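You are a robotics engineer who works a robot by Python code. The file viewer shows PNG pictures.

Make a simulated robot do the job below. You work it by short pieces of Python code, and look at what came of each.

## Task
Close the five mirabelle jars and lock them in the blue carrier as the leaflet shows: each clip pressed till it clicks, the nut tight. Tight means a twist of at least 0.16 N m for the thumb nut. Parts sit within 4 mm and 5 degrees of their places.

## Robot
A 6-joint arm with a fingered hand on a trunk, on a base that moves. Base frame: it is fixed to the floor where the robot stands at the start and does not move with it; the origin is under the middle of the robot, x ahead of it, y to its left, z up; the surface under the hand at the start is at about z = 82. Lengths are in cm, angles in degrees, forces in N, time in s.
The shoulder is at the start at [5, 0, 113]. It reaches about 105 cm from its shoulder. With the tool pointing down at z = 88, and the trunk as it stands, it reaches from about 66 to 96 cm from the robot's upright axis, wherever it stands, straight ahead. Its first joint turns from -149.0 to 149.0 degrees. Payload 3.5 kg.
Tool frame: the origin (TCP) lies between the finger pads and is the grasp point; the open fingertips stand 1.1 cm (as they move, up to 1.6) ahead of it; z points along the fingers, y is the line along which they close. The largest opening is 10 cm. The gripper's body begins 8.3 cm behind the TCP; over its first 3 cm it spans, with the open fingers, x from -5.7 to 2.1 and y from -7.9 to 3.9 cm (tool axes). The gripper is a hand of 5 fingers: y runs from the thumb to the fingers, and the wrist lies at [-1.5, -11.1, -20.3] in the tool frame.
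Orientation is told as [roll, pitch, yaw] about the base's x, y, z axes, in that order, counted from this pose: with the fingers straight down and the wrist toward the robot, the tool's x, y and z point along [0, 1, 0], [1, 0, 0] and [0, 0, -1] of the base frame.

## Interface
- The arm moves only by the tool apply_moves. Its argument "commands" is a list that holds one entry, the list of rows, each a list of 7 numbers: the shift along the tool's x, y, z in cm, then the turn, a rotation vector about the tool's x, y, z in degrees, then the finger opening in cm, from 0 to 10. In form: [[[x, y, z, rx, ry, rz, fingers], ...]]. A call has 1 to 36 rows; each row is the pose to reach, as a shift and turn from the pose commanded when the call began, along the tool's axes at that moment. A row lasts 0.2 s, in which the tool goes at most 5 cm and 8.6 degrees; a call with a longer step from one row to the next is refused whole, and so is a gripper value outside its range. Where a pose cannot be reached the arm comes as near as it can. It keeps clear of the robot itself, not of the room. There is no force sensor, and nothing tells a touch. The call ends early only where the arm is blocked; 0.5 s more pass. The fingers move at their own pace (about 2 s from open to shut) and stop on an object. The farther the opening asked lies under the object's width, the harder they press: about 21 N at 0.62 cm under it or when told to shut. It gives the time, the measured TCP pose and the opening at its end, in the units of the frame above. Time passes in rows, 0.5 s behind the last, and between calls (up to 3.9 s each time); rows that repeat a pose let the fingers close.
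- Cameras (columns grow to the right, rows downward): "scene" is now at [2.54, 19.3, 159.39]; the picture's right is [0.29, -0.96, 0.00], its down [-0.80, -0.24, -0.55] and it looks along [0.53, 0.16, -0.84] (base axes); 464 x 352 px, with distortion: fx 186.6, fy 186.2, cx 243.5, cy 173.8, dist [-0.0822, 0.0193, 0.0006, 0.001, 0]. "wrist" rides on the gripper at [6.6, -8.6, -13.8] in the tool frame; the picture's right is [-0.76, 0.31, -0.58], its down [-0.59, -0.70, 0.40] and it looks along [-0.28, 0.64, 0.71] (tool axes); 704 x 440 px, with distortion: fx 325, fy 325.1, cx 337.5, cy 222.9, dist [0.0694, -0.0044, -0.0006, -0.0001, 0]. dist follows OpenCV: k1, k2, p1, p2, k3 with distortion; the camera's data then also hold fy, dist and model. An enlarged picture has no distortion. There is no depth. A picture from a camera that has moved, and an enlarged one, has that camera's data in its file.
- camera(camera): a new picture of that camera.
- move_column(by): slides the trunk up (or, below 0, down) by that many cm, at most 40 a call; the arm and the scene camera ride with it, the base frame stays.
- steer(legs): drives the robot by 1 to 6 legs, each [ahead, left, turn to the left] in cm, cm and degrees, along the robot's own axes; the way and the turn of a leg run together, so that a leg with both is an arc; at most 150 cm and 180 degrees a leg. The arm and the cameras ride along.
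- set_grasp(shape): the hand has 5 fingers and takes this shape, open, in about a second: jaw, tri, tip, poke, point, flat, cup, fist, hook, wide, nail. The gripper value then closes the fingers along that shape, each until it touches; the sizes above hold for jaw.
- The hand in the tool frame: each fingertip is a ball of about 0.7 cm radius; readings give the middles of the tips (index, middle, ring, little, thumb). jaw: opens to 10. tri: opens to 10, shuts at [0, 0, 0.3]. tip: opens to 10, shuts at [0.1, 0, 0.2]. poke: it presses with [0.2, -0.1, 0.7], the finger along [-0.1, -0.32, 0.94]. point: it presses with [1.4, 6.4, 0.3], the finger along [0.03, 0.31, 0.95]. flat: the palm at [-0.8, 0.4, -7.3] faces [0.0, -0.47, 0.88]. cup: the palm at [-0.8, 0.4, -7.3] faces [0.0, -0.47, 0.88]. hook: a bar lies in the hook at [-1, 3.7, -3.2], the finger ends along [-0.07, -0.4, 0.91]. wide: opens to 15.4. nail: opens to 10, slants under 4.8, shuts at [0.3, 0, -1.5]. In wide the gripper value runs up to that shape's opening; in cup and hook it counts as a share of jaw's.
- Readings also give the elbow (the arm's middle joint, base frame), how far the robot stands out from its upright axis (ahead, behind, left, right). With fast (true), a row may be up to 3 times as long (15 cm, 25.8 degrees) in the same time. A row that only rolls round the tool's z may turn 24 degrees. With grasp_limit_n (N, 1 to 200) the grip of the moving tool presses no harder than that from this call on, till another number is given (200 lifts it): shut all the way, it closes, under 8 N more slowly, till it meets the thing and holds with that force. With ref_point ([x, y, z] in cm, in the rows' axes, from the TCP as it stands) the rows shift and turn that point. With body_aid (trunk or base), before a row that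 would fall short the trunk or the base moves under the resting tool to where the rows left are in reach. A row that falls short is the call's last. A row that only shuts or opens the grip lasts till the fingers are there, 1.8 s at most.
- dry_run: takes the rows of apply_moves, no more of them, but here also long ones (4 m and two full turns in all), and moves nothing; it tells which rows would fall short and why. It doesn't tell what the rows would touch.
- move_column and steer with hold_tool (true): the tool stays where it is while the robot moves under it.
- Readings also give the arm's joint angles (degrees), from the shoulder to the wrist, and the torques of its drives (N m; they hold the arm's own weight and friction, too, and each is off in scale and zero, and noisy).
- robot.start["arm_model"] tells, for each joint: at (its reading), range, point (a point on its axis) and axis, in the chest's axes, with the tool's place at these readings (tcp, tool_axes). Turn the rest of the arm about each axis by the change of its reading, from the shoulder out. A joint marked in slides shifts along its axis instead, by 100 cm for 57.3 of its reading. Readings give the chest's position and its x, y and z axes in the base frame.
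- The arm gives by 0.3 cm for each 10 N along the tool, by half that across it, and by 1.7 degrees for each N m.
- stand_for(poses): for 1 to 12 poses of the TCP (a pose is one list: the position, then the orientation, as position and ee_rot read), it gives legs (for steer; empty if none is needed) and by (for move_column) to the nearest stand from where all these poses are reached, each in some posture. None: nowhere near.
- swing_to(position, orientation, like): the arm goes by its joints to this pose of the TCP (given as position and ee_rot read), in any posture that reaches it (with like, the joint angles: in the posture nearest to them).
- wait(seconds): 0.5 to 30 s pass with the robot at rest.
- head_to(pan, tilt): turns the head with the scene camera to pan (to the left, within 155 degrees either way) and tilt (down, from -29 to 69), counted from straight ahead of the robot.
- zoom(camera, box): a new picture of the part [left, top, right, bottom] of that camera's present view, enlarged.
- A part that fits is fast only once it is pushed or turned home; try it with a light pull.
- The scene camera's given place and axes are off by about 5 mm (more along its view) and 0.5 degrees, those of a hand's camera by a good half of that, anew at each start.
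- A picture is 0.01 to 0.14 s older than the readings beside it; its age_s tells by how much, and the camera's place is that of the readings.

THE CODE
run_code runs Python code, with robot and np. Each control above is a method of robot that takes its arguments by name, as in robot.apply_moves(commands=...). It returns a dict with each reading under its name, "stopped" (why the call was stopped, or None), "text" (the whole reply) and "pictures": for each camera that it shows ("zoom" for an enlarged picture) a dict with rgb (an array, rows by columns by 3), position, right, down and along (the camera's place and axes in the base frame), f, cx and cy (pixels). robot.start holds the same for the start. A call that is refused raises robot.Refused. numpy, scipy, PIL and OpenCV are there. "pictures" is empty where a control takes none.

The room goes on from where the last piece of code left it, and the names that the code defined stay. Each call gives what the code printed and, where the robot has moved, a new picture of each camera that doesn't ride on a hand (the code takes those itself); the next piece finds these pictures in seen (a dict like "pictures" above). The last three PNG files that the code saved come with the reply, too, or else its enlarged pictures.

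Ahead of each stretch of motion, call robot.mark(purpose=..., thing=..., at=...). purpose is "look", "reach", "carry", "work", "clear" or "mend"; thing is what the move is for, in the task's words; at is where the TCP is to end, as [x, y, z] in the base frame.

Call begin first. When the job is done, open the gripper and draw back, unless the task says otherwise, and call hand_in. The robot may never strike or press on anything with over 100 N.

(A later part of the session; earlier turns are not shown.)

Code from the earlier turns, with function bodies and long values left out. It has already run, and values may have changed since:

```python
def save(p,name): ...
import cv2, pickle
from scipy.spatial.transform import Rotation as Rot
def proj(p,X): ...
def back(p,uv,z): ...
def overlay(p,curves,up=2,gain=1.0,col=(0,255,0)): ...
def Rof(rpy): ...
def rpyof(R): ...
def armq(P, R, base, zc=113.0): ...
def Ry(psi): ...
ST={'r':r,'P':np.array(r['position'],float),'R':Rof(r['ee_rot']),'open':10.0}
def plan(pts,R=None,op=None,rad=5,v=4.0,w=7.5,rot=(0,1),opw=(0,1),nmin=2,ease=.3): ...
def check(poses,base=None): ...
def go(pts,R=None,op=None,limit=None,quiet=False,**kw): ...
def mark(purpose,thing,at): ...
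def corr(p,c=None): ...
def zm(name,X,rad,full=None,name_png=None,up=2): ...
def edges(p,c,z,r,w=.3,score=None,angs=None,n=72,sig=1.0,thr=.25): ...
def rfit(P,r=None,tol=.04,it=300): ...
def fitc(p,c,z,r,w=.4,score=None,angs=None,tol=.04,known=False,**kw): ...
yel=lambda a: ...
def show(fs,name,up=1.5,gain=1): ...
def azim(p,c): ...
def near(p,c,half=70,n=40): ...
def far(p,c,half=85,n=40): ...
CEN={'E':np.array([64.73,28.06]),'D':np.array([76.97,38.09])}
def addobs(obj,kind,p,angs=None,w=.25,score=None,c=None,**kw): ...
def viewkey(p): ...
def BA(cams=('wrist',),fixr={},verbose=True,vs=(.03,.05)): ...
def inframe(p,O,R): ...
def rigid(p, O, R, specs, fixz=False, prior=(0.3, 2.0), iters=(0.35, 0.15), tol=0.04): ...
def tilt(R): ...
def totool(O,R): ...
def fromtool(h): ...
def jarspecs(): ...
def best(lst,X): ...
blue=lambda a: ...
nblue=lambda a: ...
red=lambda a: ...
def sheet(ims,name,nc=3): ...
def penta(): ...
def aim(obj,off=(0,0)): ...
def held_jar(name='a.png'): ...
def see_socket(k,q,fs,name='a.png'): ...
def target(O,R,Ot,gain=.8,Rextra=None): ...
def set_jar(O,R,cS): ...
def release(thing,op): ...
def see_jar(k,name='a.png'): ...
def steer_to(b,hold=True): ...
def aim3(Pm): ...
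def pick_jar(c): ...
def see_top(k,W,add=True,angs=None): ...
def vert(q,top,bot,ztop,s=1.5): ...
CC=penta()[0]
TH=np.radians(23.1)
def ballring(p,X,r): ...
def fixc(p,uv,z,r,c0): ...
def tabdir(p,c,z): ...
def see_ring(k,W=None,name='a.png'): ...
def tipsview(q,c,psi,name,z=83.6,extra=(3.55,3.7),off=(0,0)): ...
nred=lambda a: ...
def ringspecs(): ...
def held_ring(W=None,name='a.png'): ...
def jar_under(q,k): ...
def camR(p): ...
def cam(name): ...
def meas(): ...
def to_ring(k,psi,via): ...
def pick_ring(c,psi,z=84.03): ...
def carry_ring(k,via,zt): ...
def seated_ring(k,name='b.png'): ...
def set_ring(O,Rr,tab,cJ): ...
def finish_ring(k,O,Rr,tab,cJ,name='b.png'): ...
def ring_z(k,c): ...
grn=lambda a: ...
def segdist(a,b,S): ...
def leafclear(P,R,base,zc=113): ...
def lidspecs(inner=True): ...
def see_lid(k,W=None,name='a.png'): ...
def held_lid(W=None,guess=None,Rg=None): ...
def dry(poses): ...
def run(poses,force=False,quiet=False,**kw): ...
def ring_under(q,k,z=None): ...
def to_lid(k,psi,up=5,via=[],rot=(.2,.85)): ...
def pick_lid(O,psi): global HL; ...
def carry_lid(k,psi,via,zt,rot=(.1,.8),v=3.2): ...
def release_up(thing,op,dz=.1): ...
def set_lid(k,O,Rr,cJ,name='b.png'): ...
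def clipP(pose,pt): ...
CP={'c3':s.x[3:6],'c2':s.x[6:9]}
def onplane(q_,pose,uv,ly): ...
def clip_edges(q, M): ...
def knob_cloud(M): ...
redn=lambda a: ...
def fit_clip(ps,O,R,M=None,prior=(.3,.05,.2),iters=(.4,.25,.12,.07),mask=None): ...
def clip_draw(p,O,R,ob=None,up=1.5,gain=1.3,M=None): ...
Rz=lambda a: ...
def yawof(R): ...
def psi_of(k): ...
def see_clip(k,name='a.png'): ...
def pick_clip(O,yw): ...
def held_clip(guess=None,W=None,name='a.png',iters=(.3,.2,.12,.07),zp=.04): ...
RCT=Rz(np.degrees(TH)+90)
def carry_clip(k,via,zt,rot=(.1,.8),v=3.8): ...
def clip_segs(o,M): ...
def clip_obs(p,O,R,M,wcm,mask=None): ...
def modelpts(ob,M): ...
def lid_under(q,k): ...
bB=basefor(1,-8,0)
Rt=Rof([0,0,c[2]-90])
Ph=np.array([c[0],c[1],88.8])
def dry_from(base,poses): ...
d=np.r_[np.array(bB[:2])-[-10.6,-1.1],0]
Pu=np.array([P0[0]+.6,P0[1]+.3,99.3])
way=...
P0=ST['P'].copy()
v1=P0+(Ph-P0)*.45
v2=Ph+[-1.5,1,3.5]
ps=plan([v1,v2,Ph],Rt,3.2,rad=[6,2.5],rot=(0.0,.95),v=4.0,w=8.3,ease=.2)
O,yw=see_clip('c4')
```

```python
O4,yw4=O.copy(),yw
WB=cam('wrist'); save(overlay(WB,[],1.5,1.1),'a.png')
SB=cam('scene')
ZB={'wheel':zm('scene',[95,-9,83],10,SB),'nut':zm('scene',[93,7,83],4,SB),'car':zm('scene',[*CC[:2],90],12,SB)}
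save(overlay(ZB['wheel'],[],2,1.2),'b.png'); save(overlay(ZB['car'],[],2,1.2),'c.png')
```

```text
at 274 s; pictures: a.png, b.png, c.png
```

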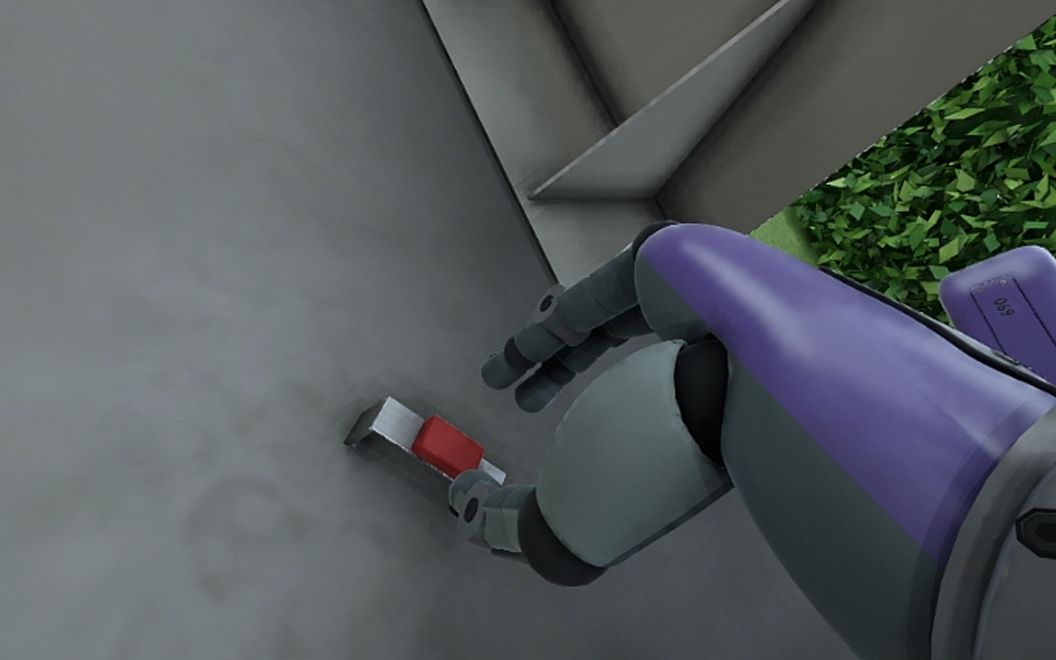

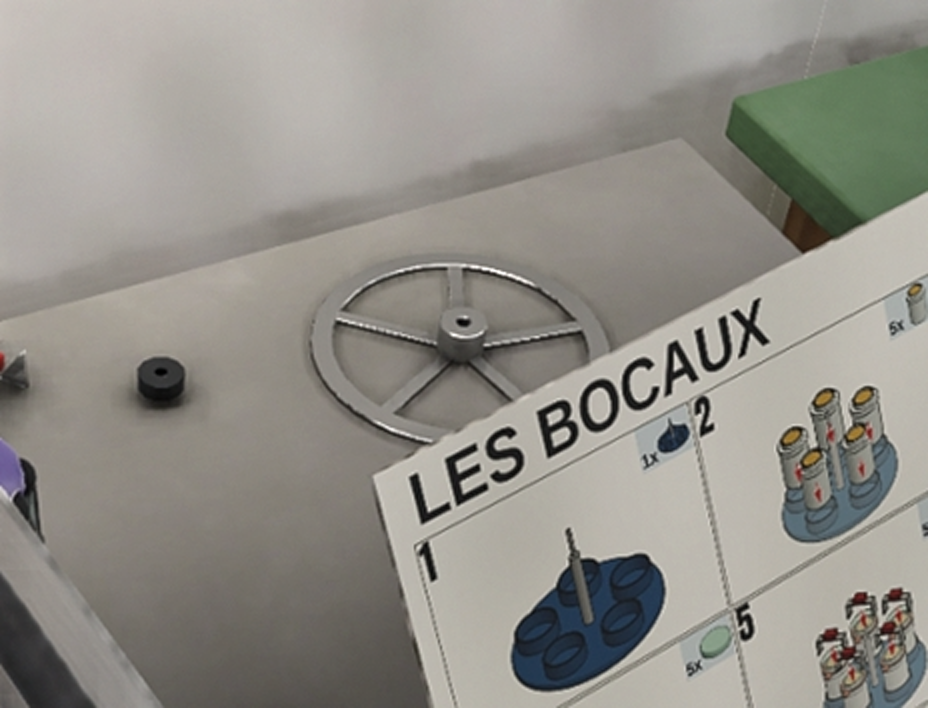

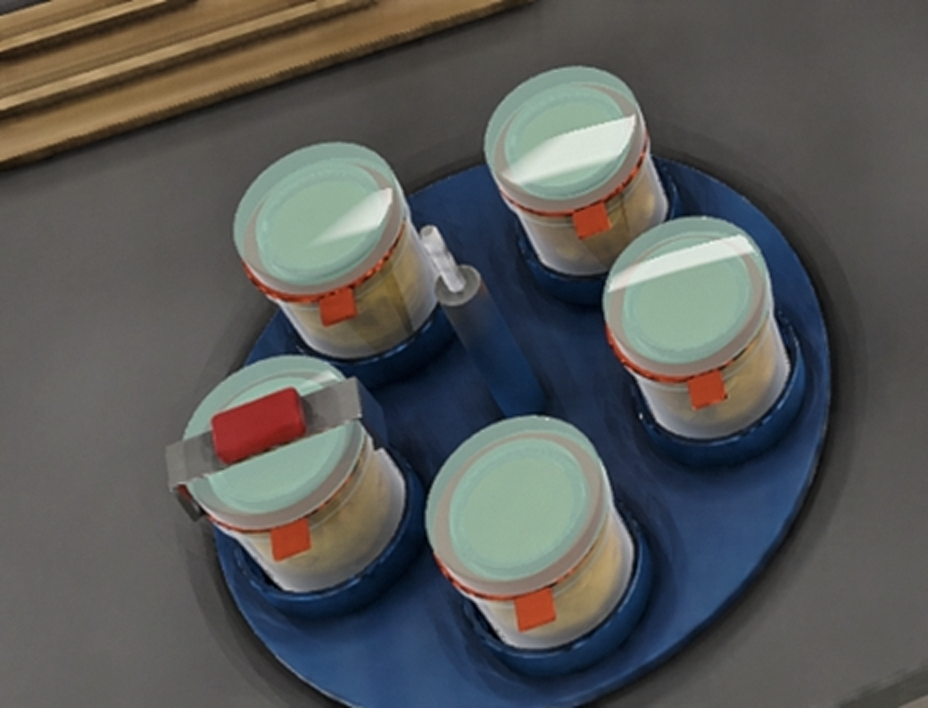

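```python
pick_clip(O4,yw4-180)
O,Rc,HC,q,W=held_clip()
```

```text
t 276.6 pos [71.16, 16.6, 85.73] rot [0.1, -0.2, -107.2] open 1.22 | cmd [71.22 16.55 85.68] [   0.      0.   -107.39] | stop None q [-26.8, 84.9, 0.0, 17.0, -27.5, -110.2, 130.2] tq [0.27, 20.27, 0.05, -3.12, -0.5, -0.52, -0.13] zc 112.96
[[0.89, 1.0, 0.33], [-0.93, 1.11, 0.4], [-2.3, -1.77, -4.26], [-3.26, -1.65, -5.08], [0.04, -1.46, 0.27]]
clip [71.15 16.81 82.13] yaw err 51.1 tilt [0.26 0.41] fit 0.87 42 | in tool [-0.06 -0.25  3.58] [-0.33 -0.18 -1.39]
at 277 s; pictures: scene, a.png
```

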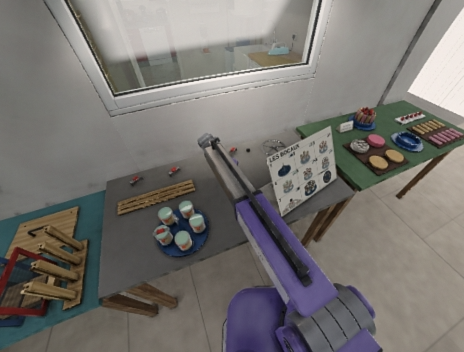

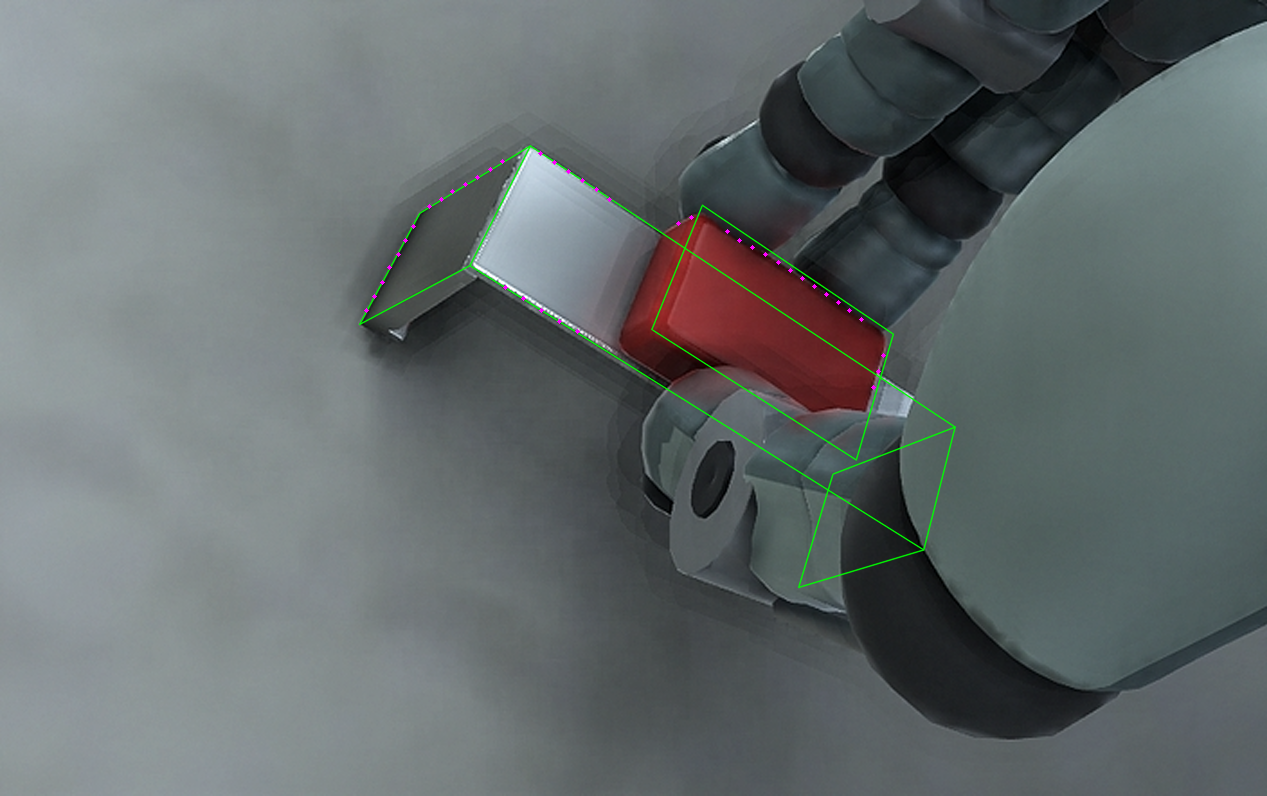

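```python
def carry_clip2(k,via,rads,rot=(.05,.85),v=3.8,z1=92.0,lift=3.0,test=False):
    Rt=RCT@HC[1].T; Pm=np.r_[CEN['t'+k],z1]-Rt@HC[0]; Pt=aim3(Pm); P0=ST['P'].copy()
    ps=plan(via(P0,Pt)+[Pt],Rt,rad=rads,rot=rot,v=v,w=8.3,ease=.2)
    print(check(ps),len(ps),'leaflet',np.min([leafclear(p[0],p[1],ST['r']['robot x, y, heading']) for p in ps],0))
    if test: return ps
    mark('carry','clip',Pt-[0,0,3.1]); r=run(ps)
    assert r['opening']>.6,'clip lost'
via=lambda P0,Pt:[P0+[0,0,3],P0+(Pt-P0)*[.6,.6,0]+[0,0,97.2-P0[2]],[Pt[0],Pt[1],97.2]]
ps=carry_clip2('BR',via,[2.5,5,1.3],test=True)
for p in ps: print(np.round(p[0],1),np.round(armq(p[0],p[1],ST['r']['robot x, y, heading']),1))
```

```text
(np.True_, array([  50.17, -111.09,  -36.79,   25.34]), array([ 77.59, -60.9 , -14.7 , 130.46])) 24 leaflet [17.37 25.95]
[71.2 16.6 86. ] [  77.6 -110.5  -27.4  130.5]
[71.2 16.6 86.7] [  77.5 -110.9  -27.4  130.2]
[71.  16.7 87.8] [  77.1 -111.1  -28.1  128.7]
[70.3 17.2 89. ] [  75.6 -109.1  -30.2  123.2]
[69.1 18.2 89.9] [  73.6 -106.4  -32.3  117.2]
[67.8 19.2 90.7] [  71.5 -103.3  -34.   111.3]
[66.5 20.2 91.4] [  69.4 -100.1  -35.3  105.5]
[65.2 21.3 92.2] [ 67.3 -96.7 -36.2  99.8]
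[63.9 22.3 92.9] [ 65.3 -93.2 -36.7  94. ]
[62.6 23.3 93.7] [ 63.3 -89.7 -36.8  88.1]
[61.3 24.4 94.5] [ 61.4 -86.1 -36.4  82.1]
[60.  25.4 95.2] [ 59.6 -82.6 -35.5  75.9]
[58.7 26.4 95.9] [ 57.8 -79.1 -34.1  69.5]
[57.3 27.5 96.4] [ 56.2 -75.7 -32.2  62.9]
[56.  28.6 96.8] [ 54.8 -72.3 -29.8  56. ]
[54.5 29.7 97.1] [ 53.5 -69.1 -26.8  48.9]
[53.1 30.9 97.2] [ 52.4 -66.1 -23.3  41.4]
[51.7 32.  97.2] [ 51.4 -63.4 -19.2  33.5]
[50.3 33.1 97.2] [ 50.7 -61.3 -14.7  25.4]
[48.9 34.2 97.2] [ 50.5 -61.8 -15.9  27.6]
[47.7 35.1 97.2] [ 50.3 -62.3 -16.9  29.4]
[47.  35.7 96.6] [ 50.2 -61.9 -17.6  30.6]
[46.9 35.7 95.9] [ 50.2 -61.2 -17.8  31.1]
[46.9 35.7 95.5] [ 50.2 -60.9 -17.9  31.2]
at 277 s; pictures: none, as the robot has not moved
```

```python
carry_clip2('BR',via,[2.5,5,1.3])
O,Rc,HC,q,W=held_clip(HC)
Ol,fs=lid_under(q,'BR')
```

```text
(np.True_, array([  50.17, -111.09,  -36.79,   25.34]), array([ 77.59, -60.9 , -14.7 , 130.46])) 24 leaflet [17.37 25.95]
t 281.9 pos [46.9, 35.86, 95.53] rot [0.2, 0.5, 22.0] open 1.09 | cmd [46.93 35.74 95.54] [ 0.18  0.33 21.71] | stop None q [-48.3, 93.5, 0.0, 1.3, -17.4, -60.9, 30.3] tq [-0.53, 14.02, -0.04, 0.91, -0.24, 0.81, -0.06] zc 112.96
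clip [46.76 35.67 91.95] yaw err 3.8 tilt [-1.36  0.13] fit 0.98 40 | in tool [-0.15 -0.19  3.58] [-1.62 -0.8  -4.85]
lid [46.61 35.66 90.12] 0.44 [24, 8, 44] was [46.61 35.61]
at 282 s; pictures: scene, a.png
```

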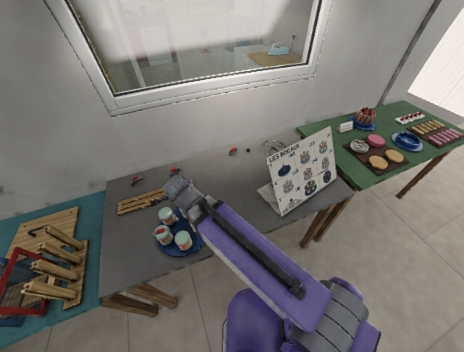

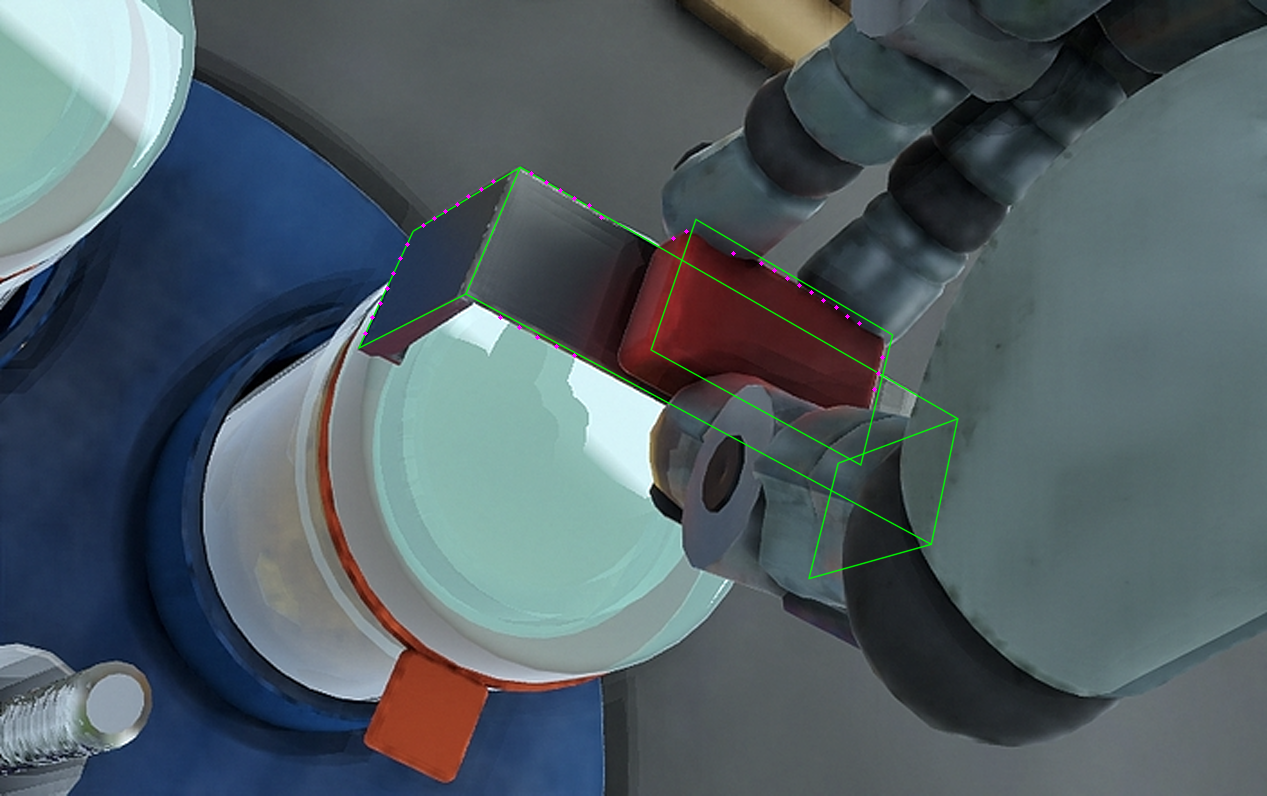

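```python
def yerr_(Rc): return (yawof(Rc)-np.degrees(TH))%180-90
def straddle(k,O,Rc,Ol):
    global HC
    Pt,Rt=target(O,Rc,[*Ol[:2],90.35],Rextra=Rz(-yerr_(Rc)))
    mark('carry','clip',Pt-[0,0,1.5])
    r=run(plan([Pt+[0,0,1.15],Pt],Rt,v=.5,rad=.2,rot=(0,.4)))
    O,Rc,HC,q,W=held_clip(HC)
    try: Ol2,fs=lid_under(q,k)
    except Exception as e: Ol2=Ol
    return O,Rc,Ol2,q
O,Rc,Ol,q=straddle('BR',O,Rc,Ol)
```

```text
t 283.2 pos [46.87, 35.86, 93.89] rot [0.7, 1.1, 18.0] open 1.03 | cmd [46.86 35.72 93.94] [ 0.67  1.3  17.97] | stop None q [-48.8, 91.8, 0.0, 1.4, -19.4, -61.0, 35.8] tq [0.6, 14.32, -0.45, 0.59, -0.32, 0.73, -0.1] zc 112.96
clip [46.77 35.35 90.38] yaw err -3.9 tilt [-0.53  0.93] fit 0.96 41 | in tool [-0.34 -0.2   3.57] [-1.29 -1.82 -1.17]
lid [46.73 35.43 90.07] 0.34 [24, 39] was [46.61 35.61]
at 283 s; pictures: scene, a.png
```

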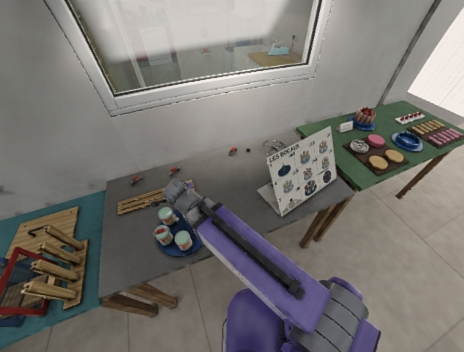

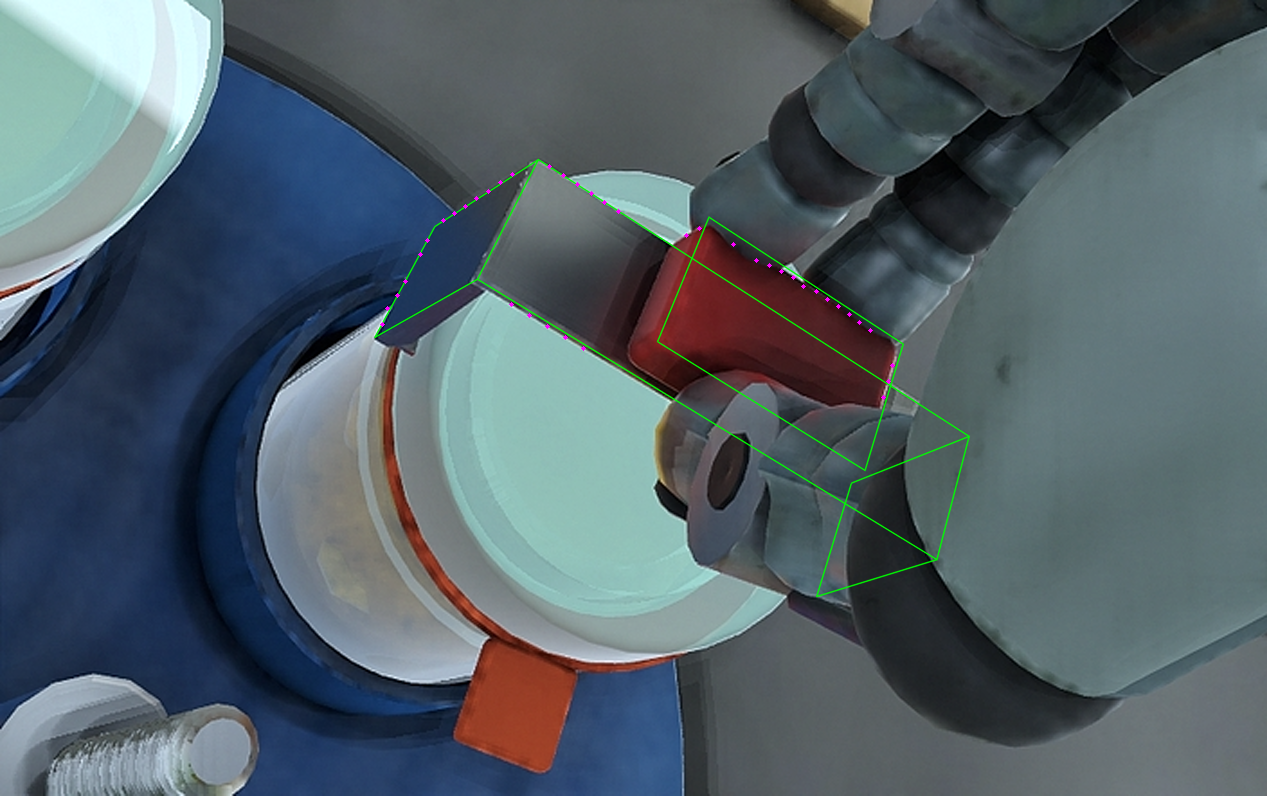

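```python
Pt,Rt=target(O,Rc,[*Ol[:2],89.35],Rextra=Rz(-yerr_(Rc)))
mark('carry','clip',Pt-[0,0,.5])
r=run(plan([Pt],Rt,v=.4,rot=(0,.6)))
O,Rc,HC,q,W=held_clip(HC); print(r['fingertips'])
Ol,fs=lid_under(q,'BR')
```

```text
t 284.3 pos [46.85, 35.75, 93.03] rot [1.7, 1.3, 21.9] open 1.03 | cmd [46.82 35.77 92.92] [ 1.51  1.47 21.93] | stop None q [-47.7, 90.7, 0.0, 1.2, -15.8, -58.2, 30.7] tq [-0.01, 14.0, 0.19, -0.08, -0.23, 0.79, -0.08] zc 112.96
clip [46.62 35.49 89.45] yaw err -0.1 tilt [0.28 0.26] fit 0.94 43 | in tool [-0.27 -0.23  3.58] [-0.93 -1.84 -1.14]
[[0.66, 0.97, 0.29], [-1.05, 1.05, 0.28], [-2.31, -2.01, -5.54], [-3.14, -1.73, -6.27], [-0.11, -1.55, 0.26]]
lid [46.7  35.41 90.08] 0.84 [16, 19] was [46.61 35.61]
at 284 s; pictures: scene, a.png
```

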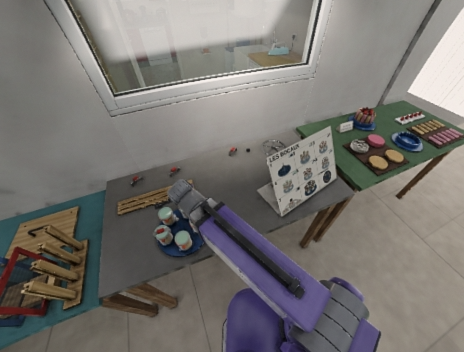

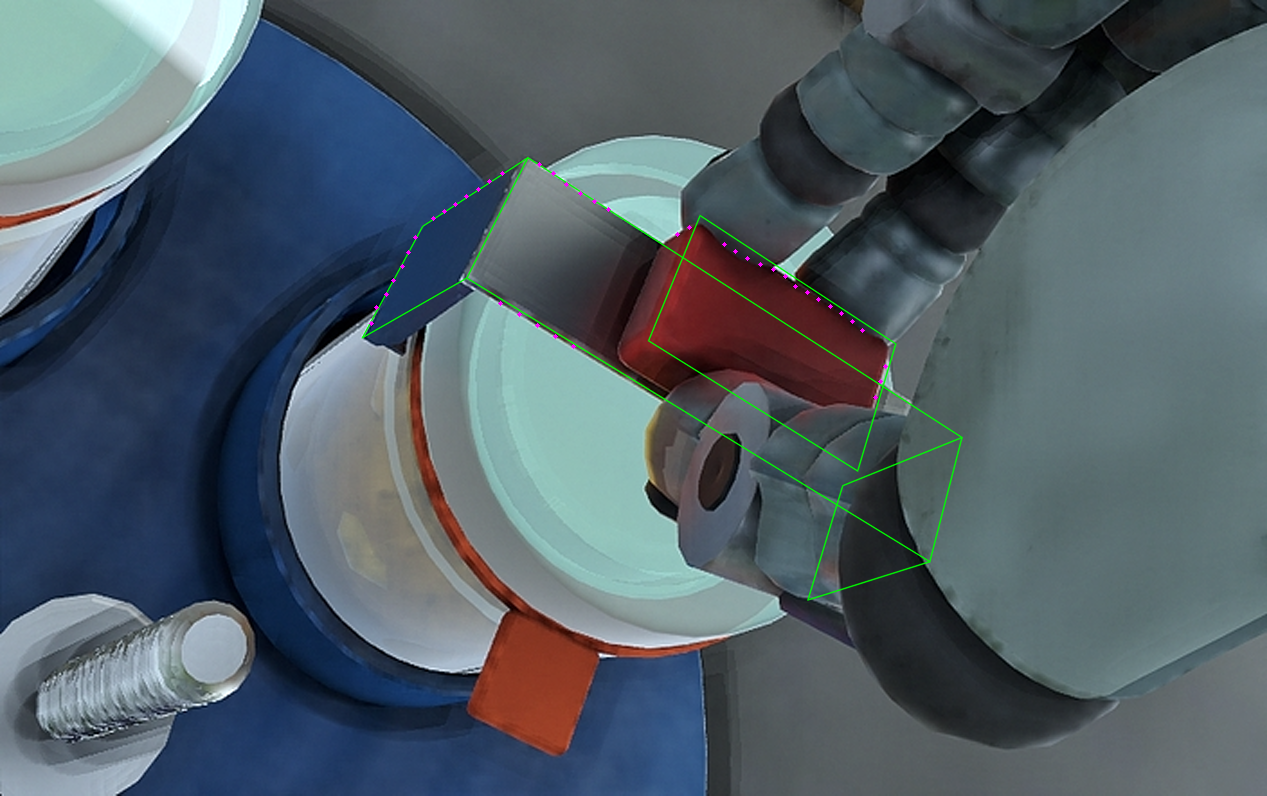

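```python
def tabpix(W,k,z=89.9):
    # centroid of the red tab near jar k in the wrist picture (full frame pixels)
    c=np.r_[CEN['t'+k]+3.5*np.array([np.cos(TH+np.pi),np.sin(TH+np.pi)]),z]
    p=zm('wrist',c,1.3,W); im=p['rgb'].astype(float); m=(im[...,0]>1.9*im[...,1])&(im[...,0]>90)&(im[...,1]>1.15*im[...,2])
    m=cv2.morphologyEx(m.astype(np.uint8),cv2.MORPH_OPEN,np.ones((35,35),np.uint8)); n,lab,st,cen=cv2.connectedComponentsWithStats(m)
    i=1+np.argmax(st[1:,4]); X=back(p,cen[i][None],z)[0]; return proj(W,X[None])[0]
def press_clip(k,O):
    global HC
    Pt=ST['P']+[0,0,88.2-O[2]]; mark('work','clip',Pt)
    r=run(plan([Pt],v=.35,ease=.15))
    O1,Rc,h1,q1,W1=held_clip(HC,zp=.1,name='a.png')
    Pt=ST['P']+[0,0,1.15]; mark('work','clip',Pt)
    r=run(plan([Pt],v=.4,ease=0))
    O2,Rc,HC,q2,W2=held_clip(h1,zp=.1,name='b.png')
    try: print('tab px',tabpix(W1,k),tabpix(W2,k,90.3),'rise',O2[2]-O1[2])
    except Exception as e: print('tab?',e)
    return O2,Rc
O,Rc=press_clip('BR',O)
```

```text
t 285.4 pos [46.81, 35.9, 92.42] rot [1.7, 1.1, 21.9] open 1.05 | cmd [46.82 35.77 91.67] [ 1.51  1.47 21.93] | stop None q [-47.7, 89.8, 0.0, 1.2, -16.0, -57.3, 31.1] tq [0.47, 5.2, 0.0, -0.25, 0.26, -0.75, -0.33] zc 113.0
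clip [46.69 35.55 88.82] yaw err -0.7 tilt [-0.24 -0.23] fit 0.96 42 | in tool [-0.29 -0.21  3.58] [-1.42 -1.61 -0.44]
t 286.4 pos [46.75, 35.94, 92.71] rot [1.8, 1.3, 21.9] open 0.98 | cmd [46.82 35.77 92.82] [ 1.51  1.47 21.93] | stop None q [-47.7, 90.5, 0.0, 1.2, -15.9, -58.0, 30.9] tq [0.4, 16.01, 0.16, -0.57, -0.18, 1.01, -0.05] zc 112.89
clip [46.47 35.56 89.17] yaw err 0.7 tilt [-0.42 -1.29] fit 0.91 42 | in tool [-0.28 -0.25  3.59] [-2.13 -0.72 -1.92]
tab px 116.37010868500622 117.08002560420863 rise 0.3469015519571741
at 286 s; pictures: scene, a.png, b.png
```

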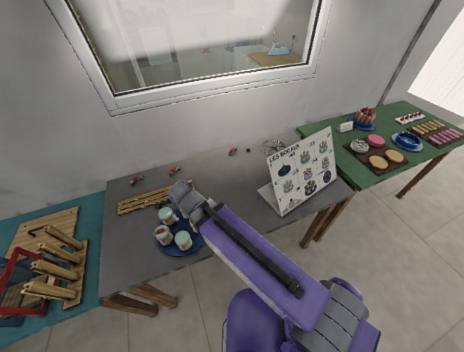

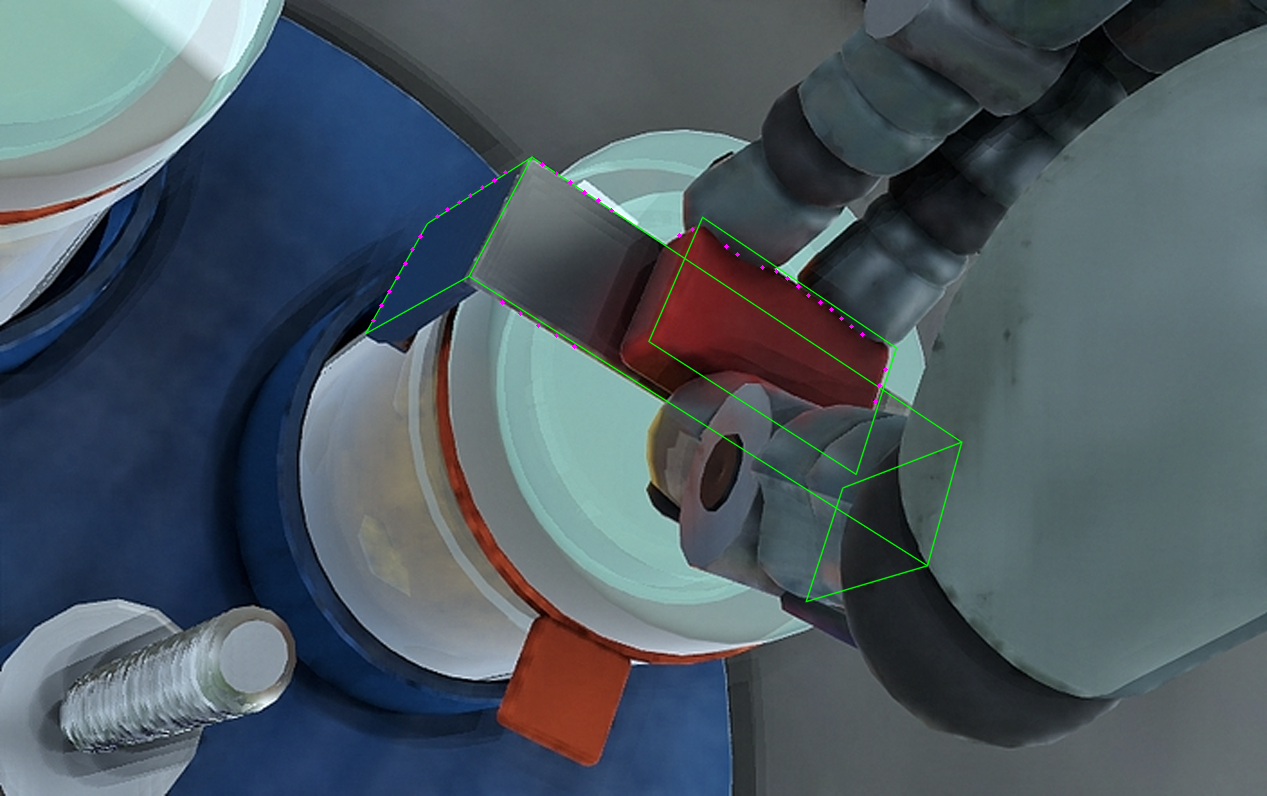

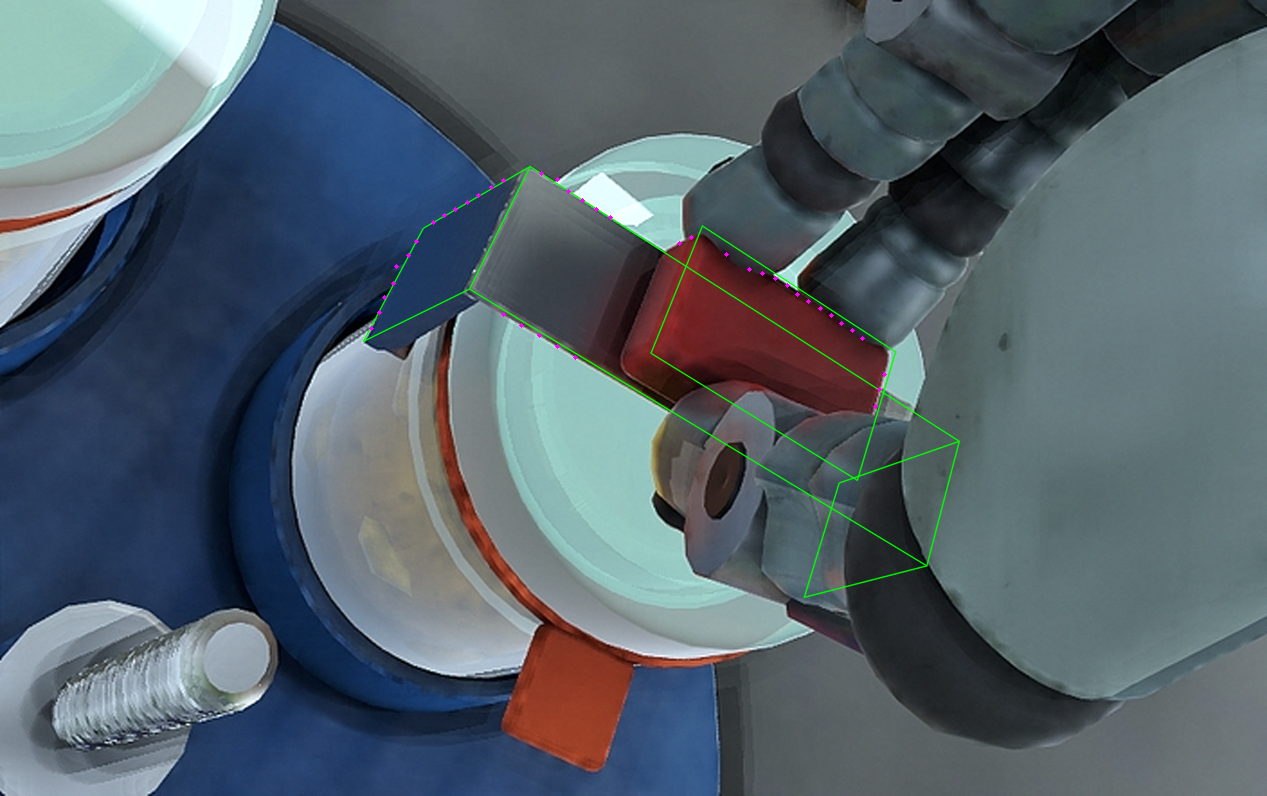

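```python
DONE={}
def leave_clip(k):
    Pt=ST['P']+[0,0,-.5]; mark('work','clip',Pt)
    r=run(plan([Pt],v=.3,ease=0),quiet=True)
    P0=ST['P'].copy(); mark('clear','clip',P0+[0,0,4])
    r=run([(P0,ST['R'],3.2)])
    W=cam('wrist'); q=zm('wrist',[*CEN['t'+k],90.5],4.6,W)
    O,Rc,ob,e=fit_clip(q,[*CEN['t'+k],88.9],RCT,prior=(.2,.1,2),iters=(.3,.2,.12,.07),mask=lambda P,K:(P[:,0]>.75)|((K==1)&(P[:,1]<0)))
    print('set',O,round(yerr_(Rc),1),tilt(Rc),e); save(clip_draw(q,O,Rc,ob[0],1.5),'b.png'); DONE[k]=(O,Rc)
leave_clip('BR')
c=CP['c3']; Rt=Rof([0,0,c[2]+90]); Ph=np.array([c[0],c[1],88.8]); P0=ST['P'].copy()
mark('reach','clip',Ph-[0,0,3.1])
v1=P0+[0,0,3.6]; v2=P0+(Ph-P0)*.45; v2[2]=95.5
ps=plan([v1,v2,Ph+[-1,-.5,2],Ph],Rt,3.2,rad=[2,6,2],rot=(.15,.9),v=4.2,ease=.25)
print(len(ps),check(ps)); r=run(ps)
O,yw=see_clip('c3')
```

```text
t 288.8 pos [46.74, 35.84, 92.46] rot [1.8, 1.4, 22.0] open 3.13 | cmd [46.82 35.77 92.32] [ 1.51  1.47 21.93] | stop None q [-47.7, 90.1, 0.0, 1.2, -16.0, -57.6, 31.0] tq [-0.08, 13.79, -0.21, -0.85, -0.22, 0.66, -0.18] zc 112.9
set [46.69 35.6  88.68] 1.5 [ 0.03 -0.37] 0.9583333333333334
11 (np.True_, array([ 50.19, -61.3 , -16.04, -20.65]), array([ 79.88, -51.98,  12.27,  30.96]))
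t 292.4 pos [74.21, 49.47, 88.85] rot [0.0, 0.0, 52.5] open 3.07 | cmd [74.26 49.37 88.8 ] [ 0.    0.   52.27] | stop None q [-36.0, 87.4, 0.0, 18.3, 12.5, -52.1, -21.2] tq [-0.67, 21.2, 0.09, -1.49, 0.33, 0.83, -0.13] zc 113.02
c3 [74.36 49.46 81.97] -38.0 0.88 was [ 74.26  49.37 -37.73]
at 292 s; pictures: scene, b.png, a.png
```

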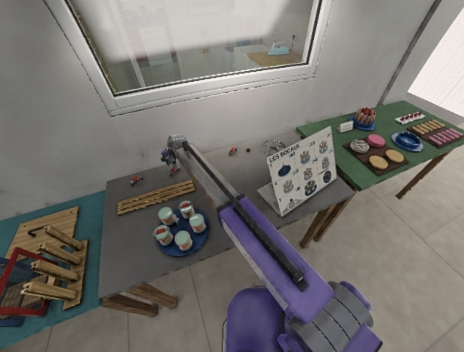

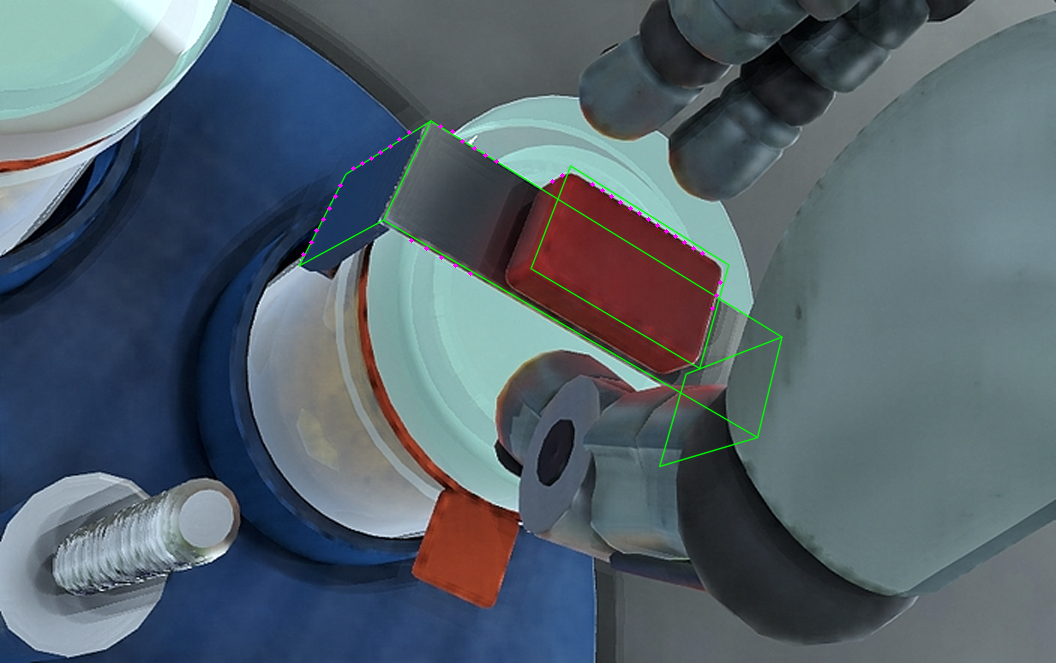

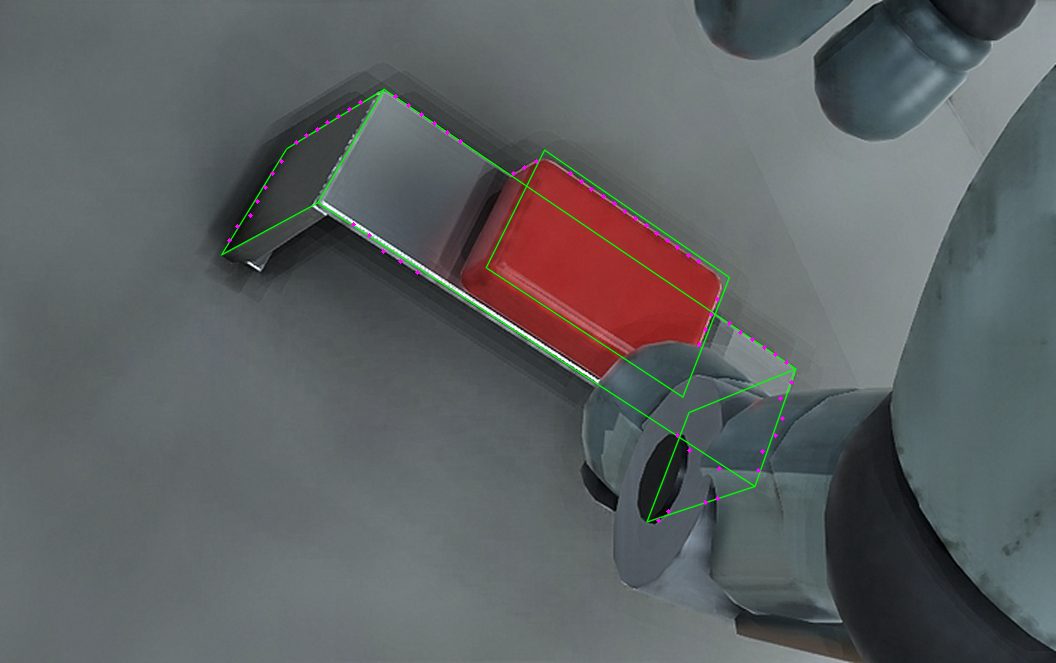

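```python
pick_clip(O,yw)
O,Rc,HC,q,W=held_clip(name='b.png')
assert abs(HC[0][0])<.5 and 3.2<HC[0][2]<3.8
via=lambda P0,Pt:[P0+[0,0,3.5],P0+(Pt-P0)*[.55,.55,0]+[0,0,97.0-P0[2]],[Pt[0],Pt[1],97.0]]
carry_clip2('BL',via,[3,5,1.3],rot=(.1,.8))
O,Rc,HC,q,W=held_clip(HC)
Ol,fs=lid_under(q,'BL')
```

```text
t 294.8 pos [74.42, 49.61, 85.81] rot [-0.1, 0.1, 52.0] open 1.37 | cmd [74.47 49.51 85.58] [ 0.    0.   52.02] | stop None q [-36.0, 85.2, 0.0, 18.5, 12.5, -49.9, -21.1] tq [0.13, 22.53, -0.06, -2.68, 0.33, 0.8, -0.08] zc 113.02
[[0.9, 1.29, 0.28], [-0.97, 1.21, 0.35], [-2.25, -1.69, -4.24], [-3.19, -1.7, -5.2], [-0.02, -1.36, 0.24]]
clip [73.94 49.15 82.28] yaw err 30.5 tilt [6.03 5.19] fit 0.96 40 | in tool [ 0.11 -0.62  3.51] [ 7.68  1.71 -1.71]
(np.True_, array([ 52.76, -59.08, -32.06, -20.73]), array([ 80.24, -50.35,  12.33,  46.7 ])) 12 leaflet [25.55 38.6 ]
t 298.5 pos [43.34, 44.04, 95.38] rot [-1.7, -7.9, 21.6] open 0.86 | cmd [43.39 43.98 95.36] [-1.6  -7.71 21.49] | stop None q [-59.2, 91.2, 0.0, 2.6, -31.9, -57.9, 46.3] tq [-0.44, 15.53, -0.37, -0.21, -0.54, 0.59, -0.14] zc 112.88
clip [43.59 44.15 91.77] yaw err 0.7 tilt [-8.61 -0.6 ] fit 0.91 41 | in tool [ 0.07 -0.25  3.58] [-0.34 -1.03 -2.65]
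lid [43.18 44.04 90.08] 0.29 [24, 8, 47] was [43.2  44.01]
at 298 s; pictures: scene, b.png, a.png
```

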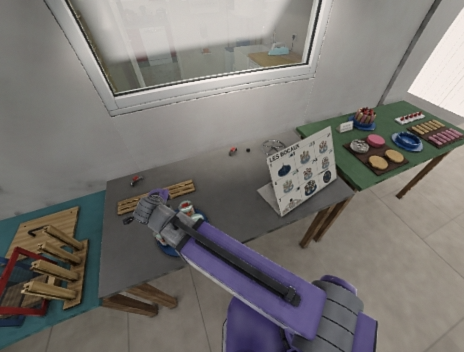

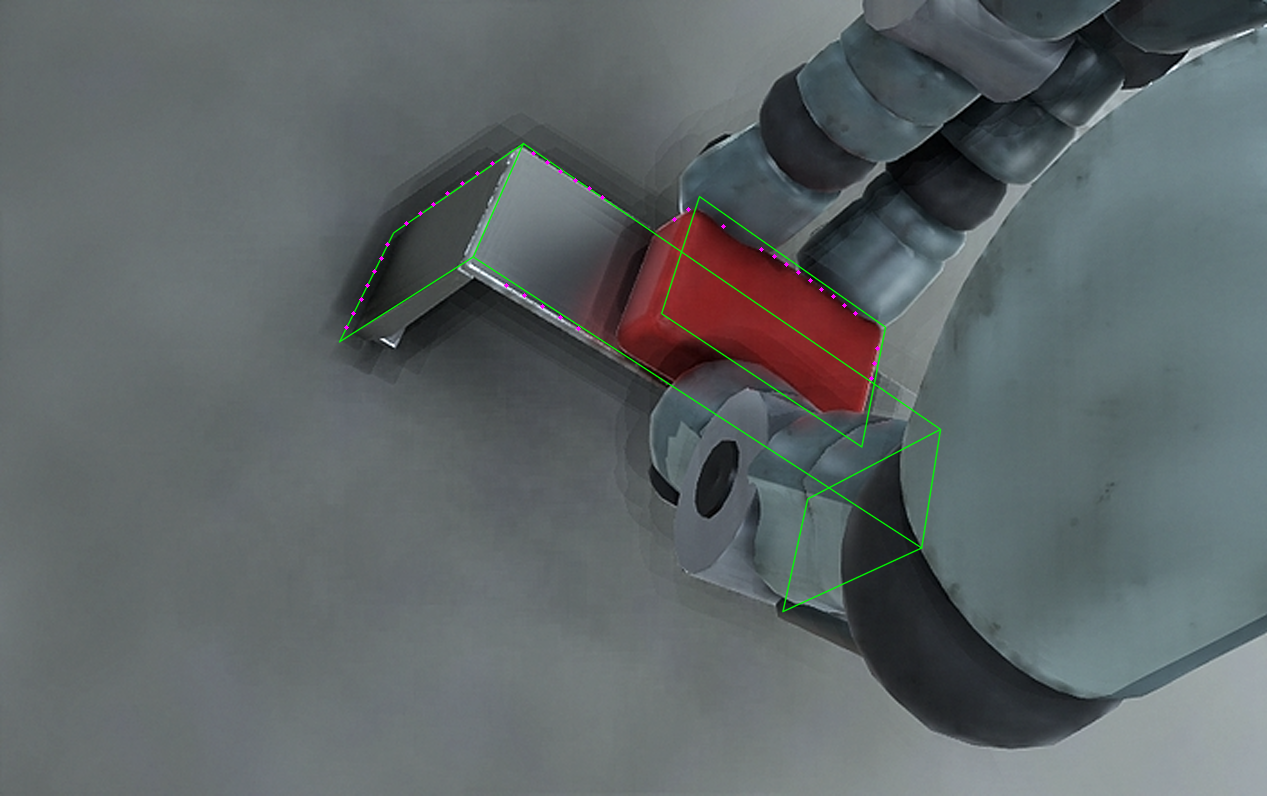

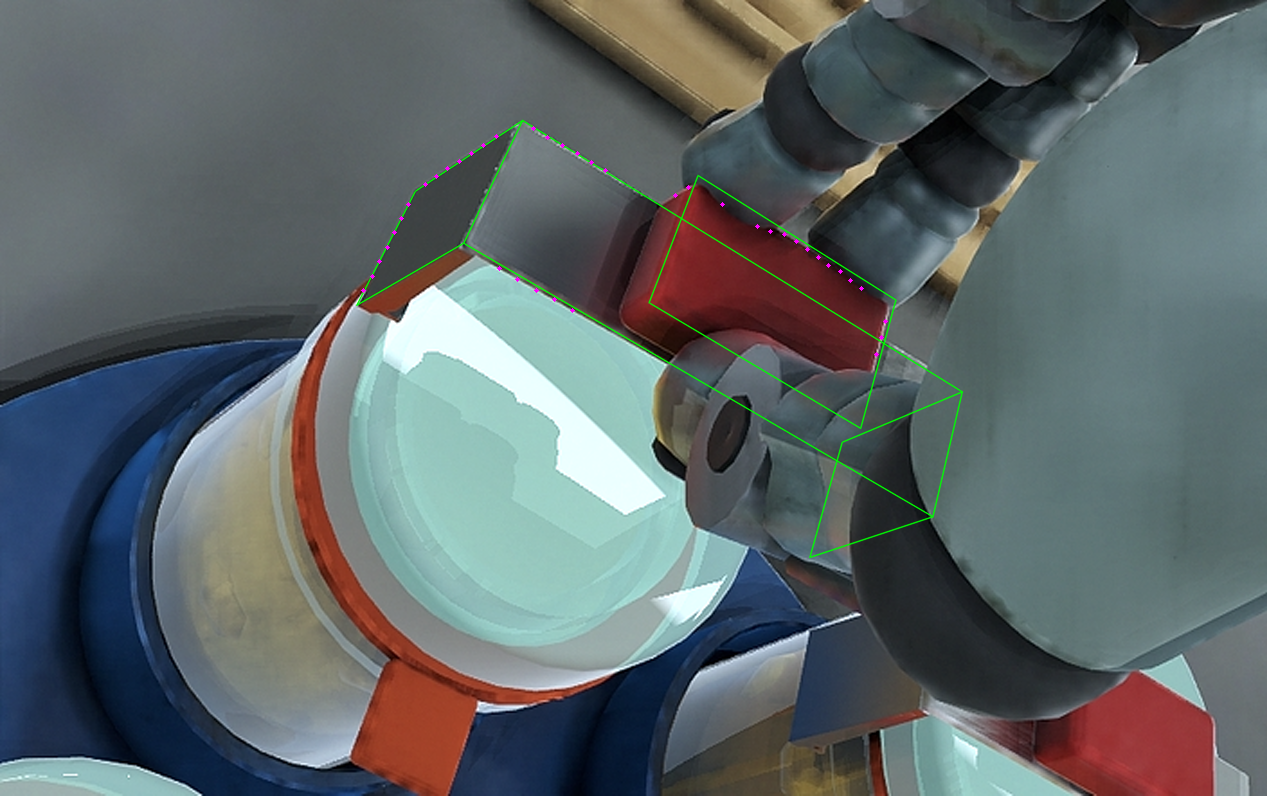

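```python
Pt,Rt=target(O,Rc,[*Ol[:2],90.35],gain=1.0,Rextra=Rz(-yerr_(Rc)))
print(Pt,rpyof(Rt))
mark('carry','clip',Pt-[0,0,1.5])
ps=plan([Pt+[0,0,1.25],Pt],Rt,v=.5,rad=.2,rot=(0,.3)); print([(np.round(p[0],2),np.round(rpyof(p[1]),1)) for p in ps])
r=run(ps)
O,Rc,HC,q,W=held_clip(HC)
Ol,fs=lid_under(q,'BL')
```

```text
[43.52 43.91 93.94] [ 0.99  0.53 20.65]
[(array([43.5 , 43.92, 95.16]), array([-0.1, -3.1, 21. ])), (array([43.52, 43.91, 94.67]), array([ 1. ,  0.5, 20.7])), (array([43.52, 43.91, 94.18]), array([ 1. ,  0.5, 20.7])), (array([43.52, 43.91, 93.94]), array([ 1. ,  0.5, 20.7]))]
t 299.6 pos [43.43, 43.92, 94.0] rot [1.1, 0.5, 20.9] open 0.86 | cmd [43.52 43.91 93.94] [ 0.99  0.53 20.65] | stop None q [-56.6, 91.5, 0.0, 3.7, -22.3, -61.9, 41.4] tq [0.42, 15.46, -0.25, 0.14, -0.49, 0.73, -0.16] zc 112.88
clip [43.3  43.91 90.4 ] yaw err -0.2 tilt [ 0.12 -0.11] fit 0.96 42 | in tool [ 0.03 -0.22  3.59] [-0.43 -0.91 -2.14]
lid [43.35 43.89 90.08] 0.55 [24, 6, 42] was [43.2  44.01]
at 300 s; pictures: scene, a.png
```

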